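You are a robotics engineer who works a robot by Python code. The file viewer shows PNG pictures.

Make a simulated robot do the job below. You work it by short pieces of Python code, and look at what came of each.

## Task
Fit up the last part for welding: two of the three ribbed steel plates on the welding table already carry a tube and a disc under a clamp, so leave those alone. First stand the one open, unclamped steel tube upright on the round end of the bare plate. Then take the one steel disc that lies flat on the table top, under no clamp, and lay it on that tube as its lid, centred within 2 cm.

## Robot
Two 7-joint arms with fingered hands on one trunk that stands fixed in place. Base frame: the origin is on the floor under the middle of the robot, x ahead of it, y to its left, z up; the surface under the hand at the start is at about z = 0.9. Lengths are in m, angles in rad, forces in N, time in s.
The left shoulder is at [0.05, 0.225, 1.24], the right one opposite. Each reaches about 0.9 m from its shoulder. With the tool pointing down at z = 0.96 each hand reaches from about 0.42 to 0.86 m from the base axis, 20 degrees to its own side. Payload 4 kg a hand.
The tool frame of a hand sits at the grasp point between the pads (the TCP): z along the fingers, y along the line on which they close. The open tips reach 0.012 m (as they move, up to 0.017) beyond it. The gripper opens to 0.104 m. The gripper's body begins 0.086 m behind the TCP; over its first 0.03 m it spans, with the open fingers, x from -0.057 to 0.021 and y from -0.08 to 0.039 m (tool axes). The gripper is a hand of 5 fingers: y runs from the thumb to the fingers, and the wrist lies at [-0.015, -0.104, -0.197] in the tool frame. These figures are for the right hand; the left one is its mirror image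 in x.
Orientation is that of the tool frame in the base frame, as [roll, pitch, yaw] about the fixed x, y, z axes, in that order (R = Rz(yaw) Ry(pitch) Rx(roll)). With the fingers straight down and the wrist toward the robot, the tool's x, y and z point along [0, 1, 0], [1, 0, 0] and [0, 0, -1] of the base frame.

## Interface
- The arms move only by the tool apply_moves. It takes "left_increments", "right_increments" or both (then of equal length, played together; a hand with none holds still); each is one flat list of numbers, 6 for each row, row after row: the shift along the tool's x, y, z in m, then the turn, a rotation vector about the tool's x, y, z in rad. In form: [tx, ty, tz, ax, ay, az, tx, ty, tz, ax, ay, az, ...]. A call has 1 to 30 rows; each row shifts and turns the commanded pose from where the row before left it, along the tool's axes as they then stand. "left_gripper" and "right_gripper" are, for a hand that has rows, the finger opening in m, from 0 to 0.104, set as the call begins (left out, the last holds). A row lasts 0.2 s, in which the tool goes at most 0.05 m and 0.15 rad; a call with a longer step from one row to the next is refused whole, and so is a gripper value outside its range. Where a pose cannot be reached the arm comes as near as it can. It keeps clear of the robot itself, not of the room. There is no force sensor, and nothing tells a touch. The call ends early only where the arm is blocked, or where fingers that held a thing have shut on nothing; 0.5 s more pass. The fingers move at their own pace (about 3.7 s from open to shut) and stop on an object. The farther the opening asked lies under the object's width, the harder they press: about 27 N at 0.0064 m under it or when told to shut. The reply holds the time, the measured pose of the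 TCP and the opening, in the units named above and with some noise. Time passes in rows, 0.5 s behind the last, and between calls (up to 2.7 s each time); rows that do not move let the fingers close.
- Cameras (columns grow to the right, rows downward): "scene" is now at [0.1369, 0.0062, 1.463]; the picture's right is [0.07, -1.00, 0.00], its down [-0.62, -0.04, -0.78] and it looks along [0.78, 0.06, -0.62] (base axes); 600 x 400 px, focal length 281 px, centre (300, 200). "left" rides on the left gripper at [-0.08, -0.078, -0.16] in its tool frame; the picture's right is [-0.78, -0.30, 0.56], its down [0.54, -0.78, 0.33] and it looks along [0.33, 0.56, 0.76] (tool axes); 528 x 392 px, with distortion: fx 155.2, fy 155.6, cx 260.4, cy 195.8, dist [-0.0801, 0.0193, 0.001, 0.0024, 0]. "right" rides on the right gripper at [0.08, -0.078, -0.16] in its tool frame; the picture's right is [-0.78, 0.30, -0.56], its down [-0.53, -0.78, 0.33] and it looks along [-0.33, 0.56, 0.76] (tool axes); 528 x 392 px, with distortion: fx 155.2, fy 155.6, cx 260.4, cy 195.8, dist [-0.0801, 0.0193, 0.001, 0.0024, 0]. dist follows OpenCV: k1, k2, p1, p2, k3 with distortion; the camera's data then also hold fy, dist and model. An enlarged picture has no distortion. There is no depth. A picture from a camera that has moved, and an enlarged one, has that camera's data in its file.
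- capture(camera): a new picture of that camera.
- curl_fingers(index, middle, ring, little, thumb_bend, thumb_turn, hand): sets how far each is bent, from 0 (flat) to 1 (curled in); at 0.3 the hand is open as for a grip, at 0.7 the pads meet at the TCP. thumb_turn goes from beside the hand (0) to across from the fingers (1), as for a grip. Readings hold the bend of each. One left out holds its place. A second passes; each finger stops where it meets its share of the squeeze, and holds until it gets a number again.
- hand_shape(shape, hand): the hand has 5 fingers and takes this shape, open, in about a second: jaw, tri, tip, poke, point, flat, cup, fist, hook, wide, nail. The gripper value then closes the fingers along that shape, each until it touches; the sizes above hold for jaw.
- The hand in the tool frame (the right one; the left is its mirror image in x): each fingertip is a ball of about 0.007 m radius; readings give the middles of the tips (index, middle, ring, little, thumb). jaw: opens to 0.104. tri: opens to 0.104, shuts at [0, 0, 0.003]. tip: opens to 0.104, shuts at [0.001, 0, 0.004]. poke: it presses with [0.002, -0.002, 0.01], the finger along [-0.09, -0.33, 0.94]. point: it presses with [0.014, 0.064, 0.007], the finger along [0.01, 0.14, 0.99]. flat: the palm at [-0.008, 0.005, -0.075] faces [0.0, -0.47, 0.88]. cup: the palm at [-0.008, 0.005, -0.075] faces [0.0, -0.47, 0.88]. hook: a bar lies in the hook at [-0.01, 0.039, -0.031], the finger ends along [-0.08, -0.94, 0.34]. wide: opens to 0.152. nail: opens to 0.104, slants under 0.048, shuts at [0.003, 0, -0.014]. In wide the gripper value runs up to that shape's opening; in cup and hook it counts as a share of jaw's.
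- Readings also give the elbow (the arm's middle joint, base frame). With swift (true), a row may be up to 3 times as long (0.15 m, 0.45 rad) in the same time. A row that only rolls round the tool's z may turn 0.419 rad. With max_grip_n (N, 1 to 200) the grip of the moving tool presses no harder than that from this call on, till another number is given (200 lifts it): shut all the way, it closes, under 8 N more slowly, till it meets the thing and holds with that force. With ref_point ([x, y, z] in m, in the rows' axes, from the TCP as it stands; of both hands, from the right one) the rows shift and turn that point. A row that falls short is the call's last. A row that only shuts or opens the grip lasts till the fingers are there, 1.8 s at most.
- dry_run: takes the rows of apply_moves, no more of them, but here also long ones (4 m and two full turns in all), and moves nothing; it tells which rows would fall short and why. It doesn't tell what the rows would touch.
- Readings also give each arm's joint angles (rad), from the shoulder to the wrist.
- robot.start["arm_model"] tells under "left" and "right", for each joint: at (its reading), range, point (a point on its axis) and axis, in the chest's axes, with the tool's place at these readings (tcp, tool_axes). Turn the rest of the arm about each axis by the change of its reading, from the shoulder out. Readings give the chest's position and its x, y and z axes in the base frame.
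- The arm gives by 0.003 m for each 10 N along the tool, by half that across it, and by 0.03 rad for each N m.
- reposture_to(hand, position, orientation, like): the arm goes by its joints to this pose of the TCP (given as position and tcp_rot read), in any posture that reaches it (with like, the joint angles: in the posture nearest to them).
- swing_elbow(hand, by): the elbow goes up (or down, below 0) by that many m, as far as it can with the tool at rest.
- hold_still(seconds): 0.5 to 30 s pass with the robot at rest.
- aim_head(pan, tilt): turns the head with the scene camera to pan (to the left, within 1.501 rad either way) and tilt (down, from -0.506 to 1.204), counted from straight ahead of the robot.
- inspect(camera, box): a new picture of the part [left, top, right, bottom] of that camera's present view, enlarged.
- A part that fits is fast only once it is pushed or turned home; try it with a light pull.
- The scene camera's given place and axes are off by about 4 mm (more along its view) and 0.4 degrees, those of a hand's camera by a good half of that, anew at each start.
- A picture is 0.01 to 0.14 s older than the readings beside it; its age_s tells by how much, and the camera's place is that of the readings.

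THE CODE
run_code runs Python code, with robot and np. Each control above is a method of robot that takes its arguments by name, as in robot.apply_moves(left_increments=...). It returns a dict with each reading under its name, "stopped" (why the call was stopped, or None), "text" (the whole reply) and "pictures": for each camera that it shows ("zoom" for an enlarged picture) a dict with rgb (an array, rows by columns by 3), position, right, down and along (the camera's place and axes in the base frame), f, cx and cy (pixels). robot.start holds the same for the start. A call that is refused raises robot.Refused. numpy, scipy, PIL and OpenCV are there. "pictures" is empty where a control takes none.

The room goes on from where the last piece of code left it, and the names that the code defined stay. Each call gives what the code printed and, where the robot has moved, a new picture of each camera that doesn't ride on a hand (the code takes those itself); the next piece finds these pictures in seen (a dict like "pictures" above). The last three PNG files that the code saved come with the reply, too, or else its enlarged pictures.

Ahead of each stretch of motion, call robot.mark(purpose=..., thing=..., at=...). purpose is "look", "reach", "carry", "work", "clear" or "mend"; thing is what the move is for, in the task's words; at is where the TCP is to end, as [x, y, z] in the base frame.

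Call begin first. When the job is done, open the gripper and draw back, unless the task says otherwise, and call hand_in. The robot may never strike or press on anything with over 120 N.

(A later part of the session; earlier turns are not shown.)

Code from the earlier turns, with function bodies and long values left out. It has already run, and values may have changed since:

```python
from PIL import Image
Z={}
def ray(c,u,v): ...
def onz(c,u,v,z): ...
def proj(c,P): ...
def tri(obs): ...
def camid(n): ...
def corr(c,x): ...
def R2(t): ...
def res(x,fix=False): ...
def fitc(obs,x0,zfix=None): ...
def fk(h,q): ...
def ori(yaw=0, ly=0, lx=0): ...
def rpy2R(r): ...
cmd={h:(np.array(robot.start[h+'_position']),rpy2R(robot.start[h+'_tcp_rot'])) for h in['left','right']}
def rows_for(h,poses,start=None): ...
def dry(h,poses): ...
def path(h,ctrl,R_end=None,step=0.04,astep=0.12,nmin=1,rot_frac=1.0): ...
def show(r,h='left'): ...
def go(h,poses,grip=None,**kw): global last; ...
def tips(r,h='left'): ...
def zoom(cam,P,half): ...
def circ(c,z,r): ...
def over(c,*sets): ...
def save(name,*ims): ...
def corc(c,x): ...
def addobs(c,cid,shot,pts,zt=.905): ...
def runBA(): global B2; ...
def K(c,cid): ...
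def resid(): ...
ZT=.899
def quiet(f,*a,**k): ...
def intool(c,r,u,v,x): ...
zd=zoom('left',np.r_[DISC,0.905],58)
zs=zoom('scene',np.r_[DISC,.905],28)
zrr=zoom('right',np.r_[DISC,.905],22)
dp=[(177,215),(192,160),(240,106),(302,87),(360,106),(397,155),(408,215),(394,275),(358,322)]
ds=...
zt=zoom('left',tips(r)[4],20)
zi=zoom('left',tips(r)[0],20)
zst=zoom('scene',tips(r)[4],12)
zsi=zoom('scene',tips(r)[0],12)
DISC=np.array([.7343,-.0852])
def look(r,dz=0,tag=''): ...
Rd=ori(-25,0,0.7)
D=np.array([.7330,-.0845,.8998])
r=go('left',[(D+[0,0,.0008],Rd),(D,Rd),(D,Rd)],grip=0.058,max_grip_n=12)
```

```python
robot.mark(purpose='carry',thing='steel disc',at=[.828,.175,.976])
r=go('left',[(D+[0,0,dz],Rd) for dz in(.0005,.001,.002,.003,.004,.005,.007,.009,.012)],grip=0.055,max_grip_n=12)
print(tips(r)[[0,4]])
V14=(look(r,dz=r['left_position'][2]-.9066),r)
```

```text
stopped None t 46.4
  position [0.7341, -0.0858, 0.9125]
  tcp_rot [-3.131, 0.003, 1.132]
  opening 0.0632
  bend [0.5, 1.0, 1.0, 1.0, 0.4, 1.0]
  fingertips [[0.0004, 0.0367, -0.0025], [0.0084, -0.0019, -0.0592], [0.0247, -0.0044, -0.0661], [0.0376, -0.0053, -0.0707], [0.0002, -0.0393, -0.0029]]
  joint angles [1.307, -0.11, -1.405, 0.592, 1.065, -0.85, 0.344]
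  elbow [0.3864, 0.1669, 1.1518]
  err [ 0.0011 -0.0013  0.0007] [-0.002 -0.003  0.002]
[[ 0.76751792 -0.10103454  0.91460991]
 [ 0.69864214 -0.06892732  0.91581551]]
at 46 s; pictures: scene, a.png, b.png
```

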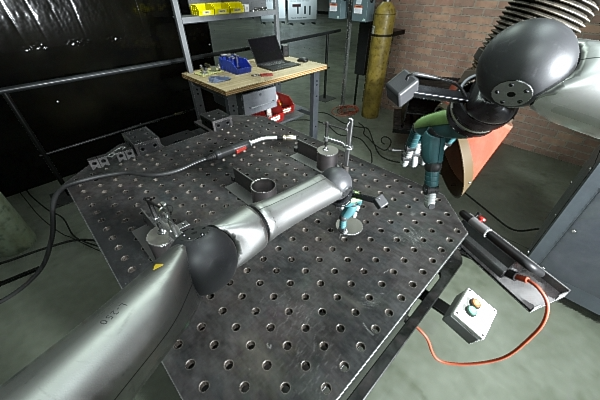

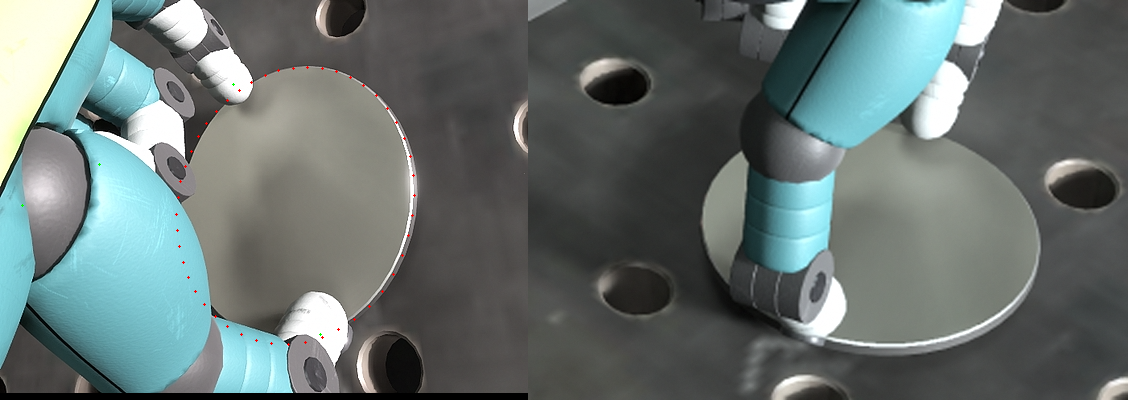

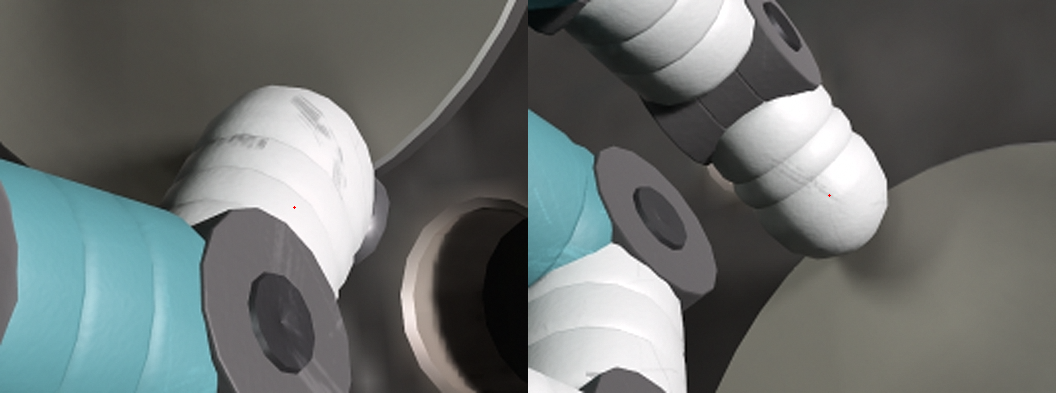

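```python
p=cmd['left'][0]
r=go('left',path('left',[p+[0,0,.02],[.762,-.01,.945]],ori(-19,0,0.3),step=0.016))
def discview(r):
    c=tips(r)[[0,4]].mean(0)-[0,0,.007]
    z=K(zoom('left',c,58),1);zs=K(zoom('scene',c,26),0);z2=K(zoom('right',c,24),2)
    cc=circ(c,c[2],.0384)
    save('a.png',over(z,cc),over(zs,cc));save('b.png',over(z2,cc));print(c)
    return z,zs,z2
V15=(discview(r),r)
```

```text
stopped None t 48.3
  position [0.7622, -0.0117, 0.9453]
  tcp_rot [-3.133, 0.006, 1.236]
  opening 0.0632
  bend [0.5, 1.0, 1.0, 1.0, 0.4, 1.0]
  fingertips [[0.0004, 0.0367, -0.0025], [0.0084, -0.0019, -0.0592], [0.0247, -0.0044, -0.0661], [0.0376, -0.0053, -0.0707], [0.0007, -0.0379, -0.0047]]
  joint angles [1.347, 0.021, -1.354, 0.66, 1.059, -0.913, 0.363]
  elbow [0.3934, 0.2132, 1.1669]
  err [ 0.0002 -0.0017  0.0003] [ 0.003 -0.006  0.003]
[ 0.76185037 -0.01097314  0.94190166]
at 48 s; pictures: scene, a.png, b.png
```

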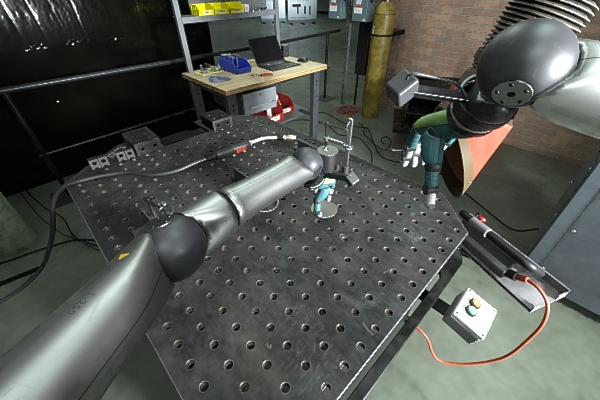

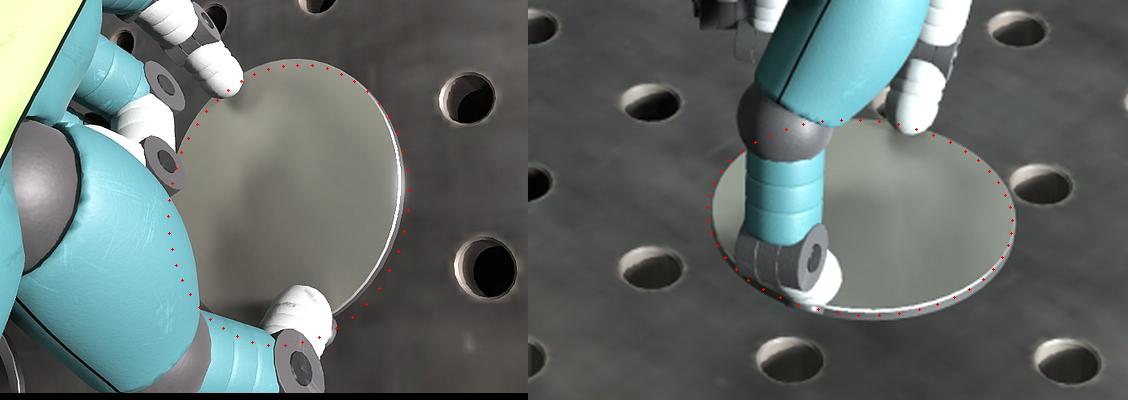

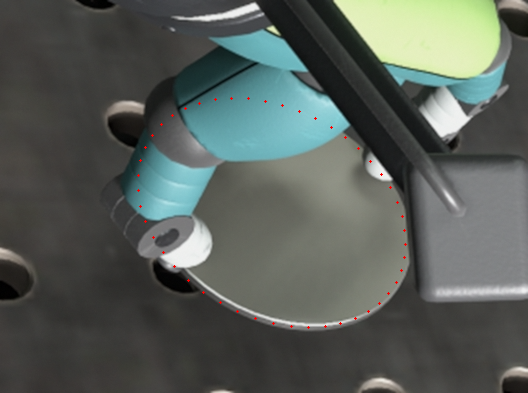

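```python
TT=np.array([.8283,.1747]);Rl=ori(-5,0,-0.8)
L=np.array([TT[0]-.001,TT[1]+.0005,.9755])
ps=path('left',[[.775,.03,1.0],[.81,.13,1.0],L+[0,0,.014]],Rl,step=0.024)
t=dry('left',ps+[(L,Rl)]);print(t)
if t.startswith('every'):
    robot.mark(purpose='carry',thing='steel disc',at=L.tolist())
    r=go('left',ps)
    c=tips(r)[[0,4]].mean(0)-[0,0,.007]
    zs=K(zoom('scene',np.r_[TT,.97],30),0);z2=K(zoom('right',np.r_[TT,.97],28),2);z=K(zoom('left',np.r_[TT,.97],62),1)
    o=lambda z:over(z,circ(c,c[2],.0384),circ(TT,.9695,.0386))
    save('a.png',o(z),o(zs));save('b.png',o(z2));print(c)
```

```text
every row is in reach
left fingertips at the last pose, as now bent (base frame): [[0.866, 0.171, 0.98], [0.827, 0.183, 1.035], [0.826, 0.2, 1.042], [0.826, 0.212, 1.047], [0.791, 0.178, 0.98]]
stopped None t 51.2
  position [0.8294, 0.1743, 0.9903]
  tcp_rot [3.124, 0.003, 1.484]
  opening 0.0634
  bend [0.49, 1.0, 1.0, 1.0, 0.4, 1.0]
  fingertips [[0.0019, 0.037, -0.0027], [0.0084, -0.0019, -0.0592], [0.0247, -0.0044, -0.0661], [0.0376, -0.0053, -0.0707], [-0.0004, -0.0376, -0.0037]]
  joint angles [1.435, 0.127, -1.243, 0.361, 1.138, -0.895, 0.162]
  elbow [0.3962, 0.2537, 1.1987]
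  err [ 0.0021 -0.0009  0.0008] [-0.004 -0.003 -0.001]
[0.82911094 0.1750876  0.98649196]
at 51 s; pictures: scene, a.png, b.png
```

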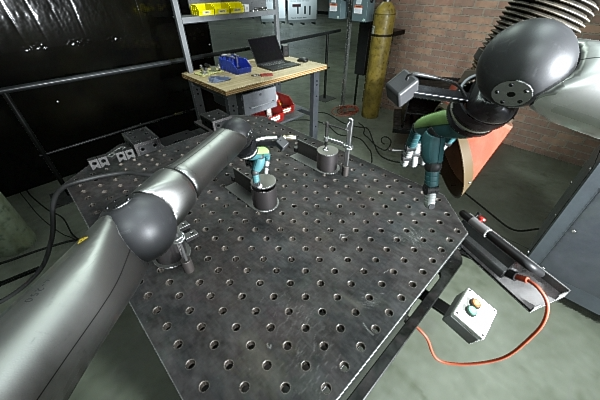

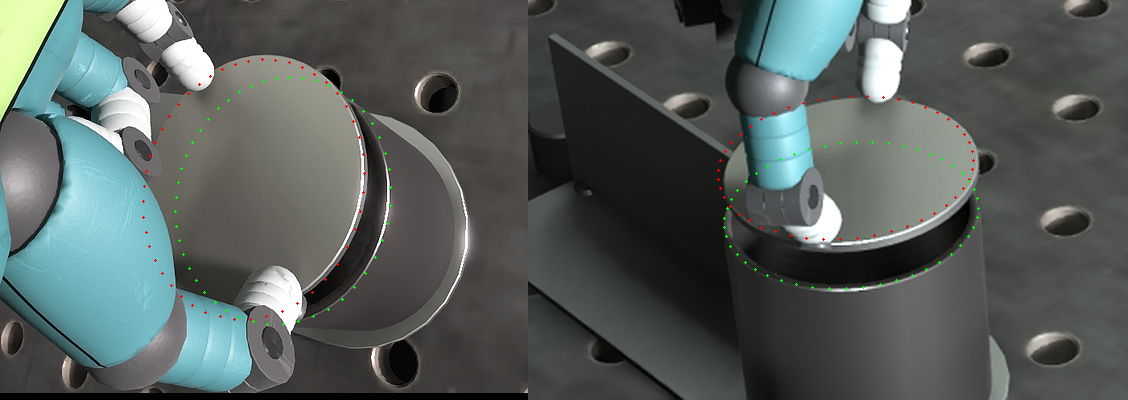

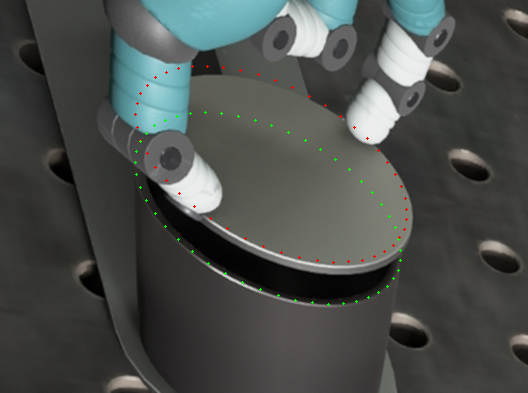

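```python
L=L+[-.0008,.0002,0]
r=go('left',path('left',[L],step=0.005)+[(L,Rl)])
def lidview():
    zs=K(zoom('scene',np.r_[TT,.96],30),0);z2=K(zoom('right',np.r_[TT,.96],28),2);z=K(zoom('left',np.r_[TT,.97],62),1)
    o=lambda z:over(z,circ(TT,.9725,.0384))
    save('a.png',o(z),o(zs));save('b.png',z2['rgb']);return z,zs,z2
lidview();
```

```text
stopped None t 52.4
  position [0.8278, 0.1737, 0.9797]
  tcp_rot [3.126, 0.003, 1.484]
  opening 0.0634
  bend [0.49, 1.0, 1.0, 1.0, 0.4, 1.0]
  fingertips [[-0.0001, 0.0381, -0.002], [0.0084, -0.0019, -0.0592], [0.0247, -0.0044, -0.0661], [0.0376, -0.0053, -0.0707], [0.0013, -0.038, -0.0037]]
  joint angles [1.415, 0.131, -1.243, 0.37, 1.127, -0.881, 0.169]
  elbow [0.3979, 0.2529, 1.194]
  err [ 0.0013 -0.0017  0.0042] [-0.002 -0.003 -0.001]
at 52 s; pictures: scene, a.png, b.png
```

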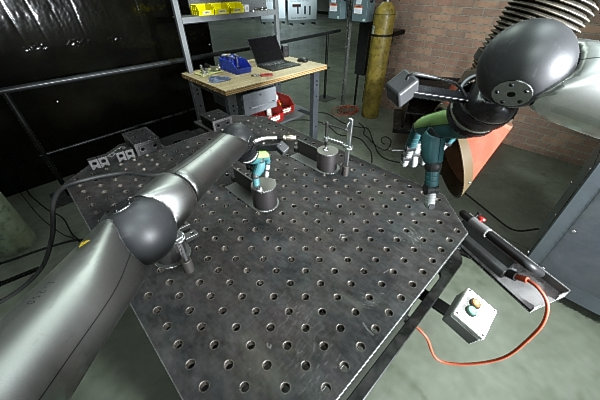

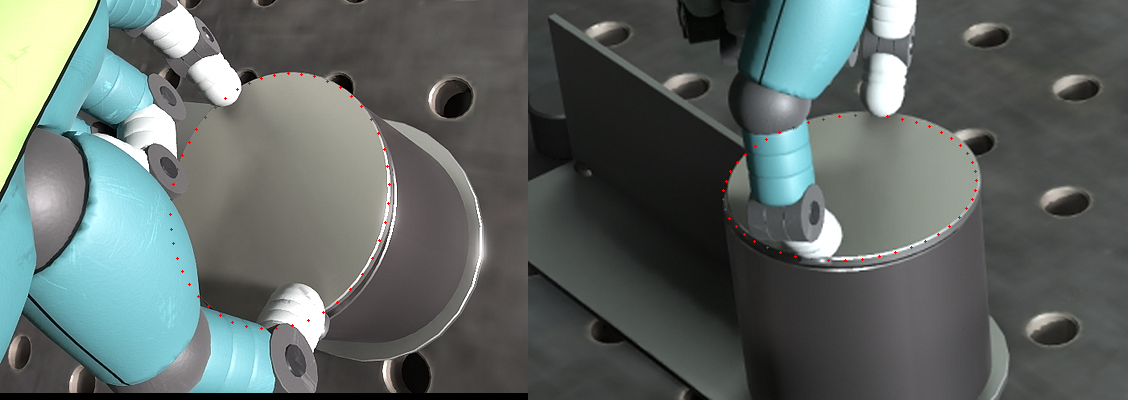

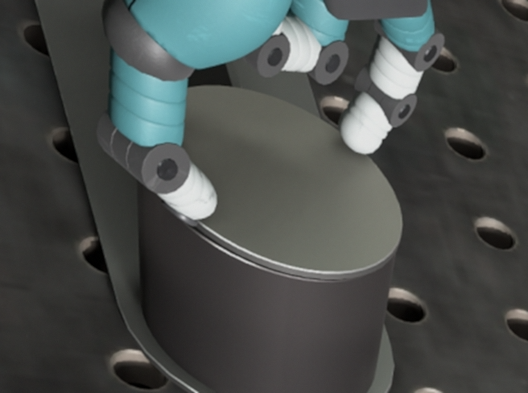

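```python
END=np.array([.72,.19,1.15])
robot.mark(purpose='clear',thing='steel disc',at=END.tolist())
up=[(L+[0,0,dz],Rl) for dz in(.0035,.006,.0085,.011,.015,.022,.032)]
keep=cmd['left'];cmd['left']=up[-1]
ps=up+path('left',[L+[-.005,0,.09],END],step=0.035);cmd['left']=keep
r=go('left',ps,grip=0.104)
zs=K(zoom('scene',np.r_[TT,.95],34),0);z2=K(zoom('right',np.r_[TT,.95],32),2)
save('a.png',zs['rgb'],z2['rgb'])
d1=robot.inspect(camera='scene',box=[280,110,380,185])['pictures']['zoom'];d2=robot.inspect(camera='scene',box=[120,200,230,285])['pictures']['zoom']
Image.fromarray(np.vstack([np.hstack([Z['done1']['rgb'],d1['rgb']]),np.hstack([Z['done2']['rgb'],d2['rgb']])])).save('b.png')
```

```text
stopped None t 55.8
  position [0.7198, 0.188, 1.1497]
  tcp_rot [3.123, 0.003, 1.484]
  opening 0.0974
  bend [0.3, 0.93, 0.95, 0.96, 0.34, 0.97]
  fingertips [[0.0005, 0.0584, 0.003], [0.0093, -0.0034, -0.048], [0.026, -0.0071, -0.0564], [0.0363, -0.0077, -0.0623], [-0.0001, -0.0599, 0.0002]]
  joint angles [1.6, 0.567, -1.293, 1.255, 1.138, -1.3, 0.592]
  elbow [0.355, 0.395, 1.2532]
  err [-0.0002 -0.002  -0.0003] [-0.005 -0.003 -0.001]
at 59 s; pictures: scene, a.png, b.png
```

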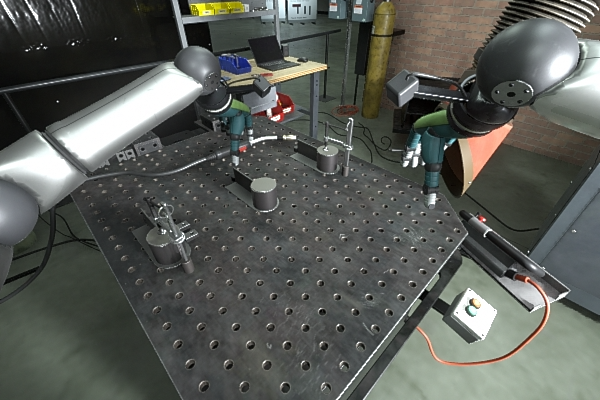

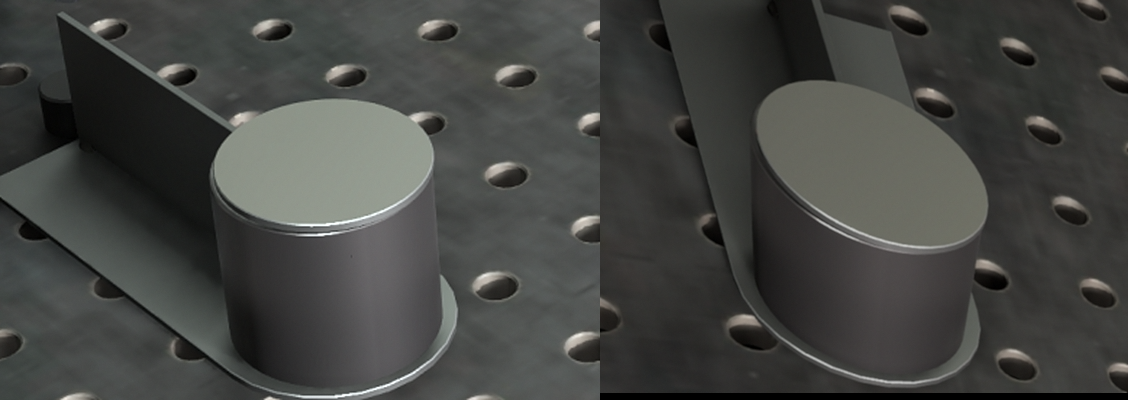

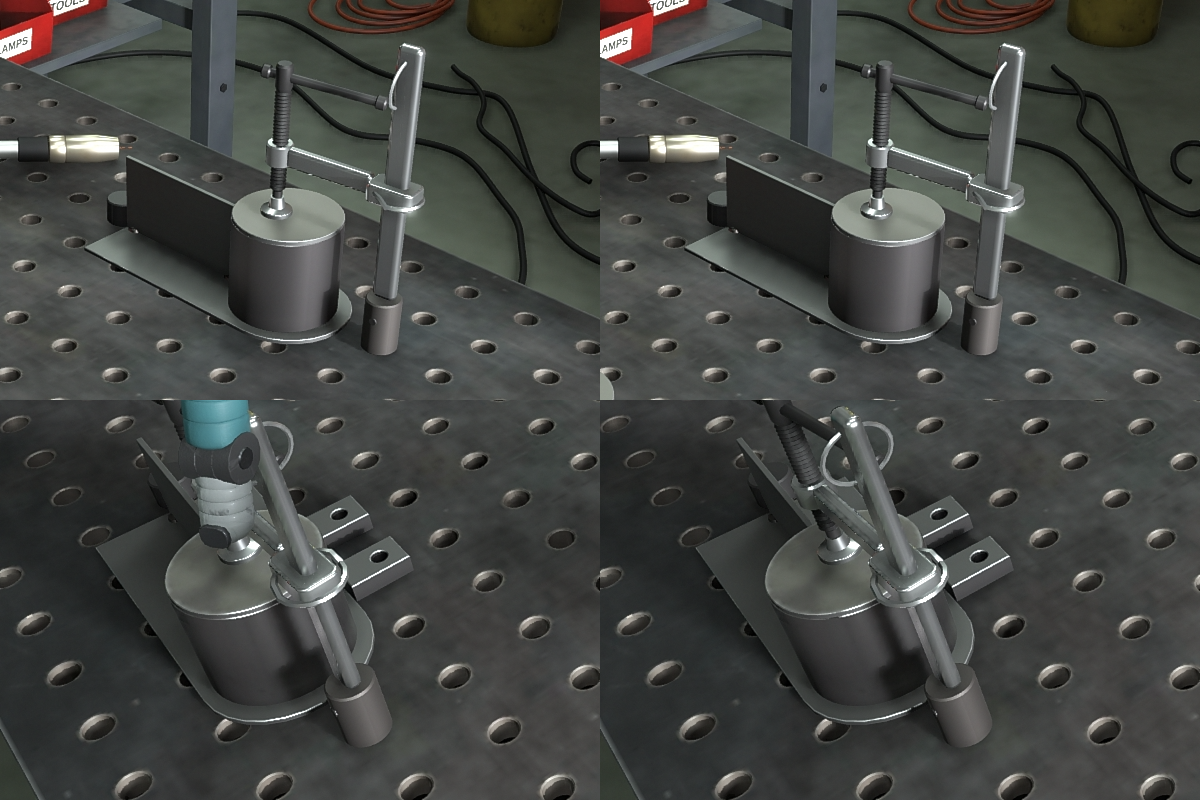

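```python
lid=fitc([(zs,[(214,168),(250,118),(330,99),(405,118),(434,157),(400,206),(315,226),(243,208)]),(z2,[(156,122),(175,89),(220,80),(315,105),(375,160),(388,200),(365,239),(322,247),(230,220),(170,163)])],[.83,.17,.97,.038])[0]
base=fitc([(zs,[(232,338),(262,374),(325,388),(400,370),(441,325)]),(z2,[(158,290),(200,340),(260,369),(310,375),(355,355)])],[.83,.17,.902,.038],zfix=.9025)[0]
print(lid,base,'lid off centre',np.linalg.norm(lid[:2]-base[:2]))
```

```text
[0.8304 0.1739 0.9715 0.0389] [0.8268 0.1739 0.9025 0.0388] lid off centre 0.0036000000000000476
at 59 s; pictures: none, as the robot has not moved
```

Request:
hand_in()

```text
Handed in.
```

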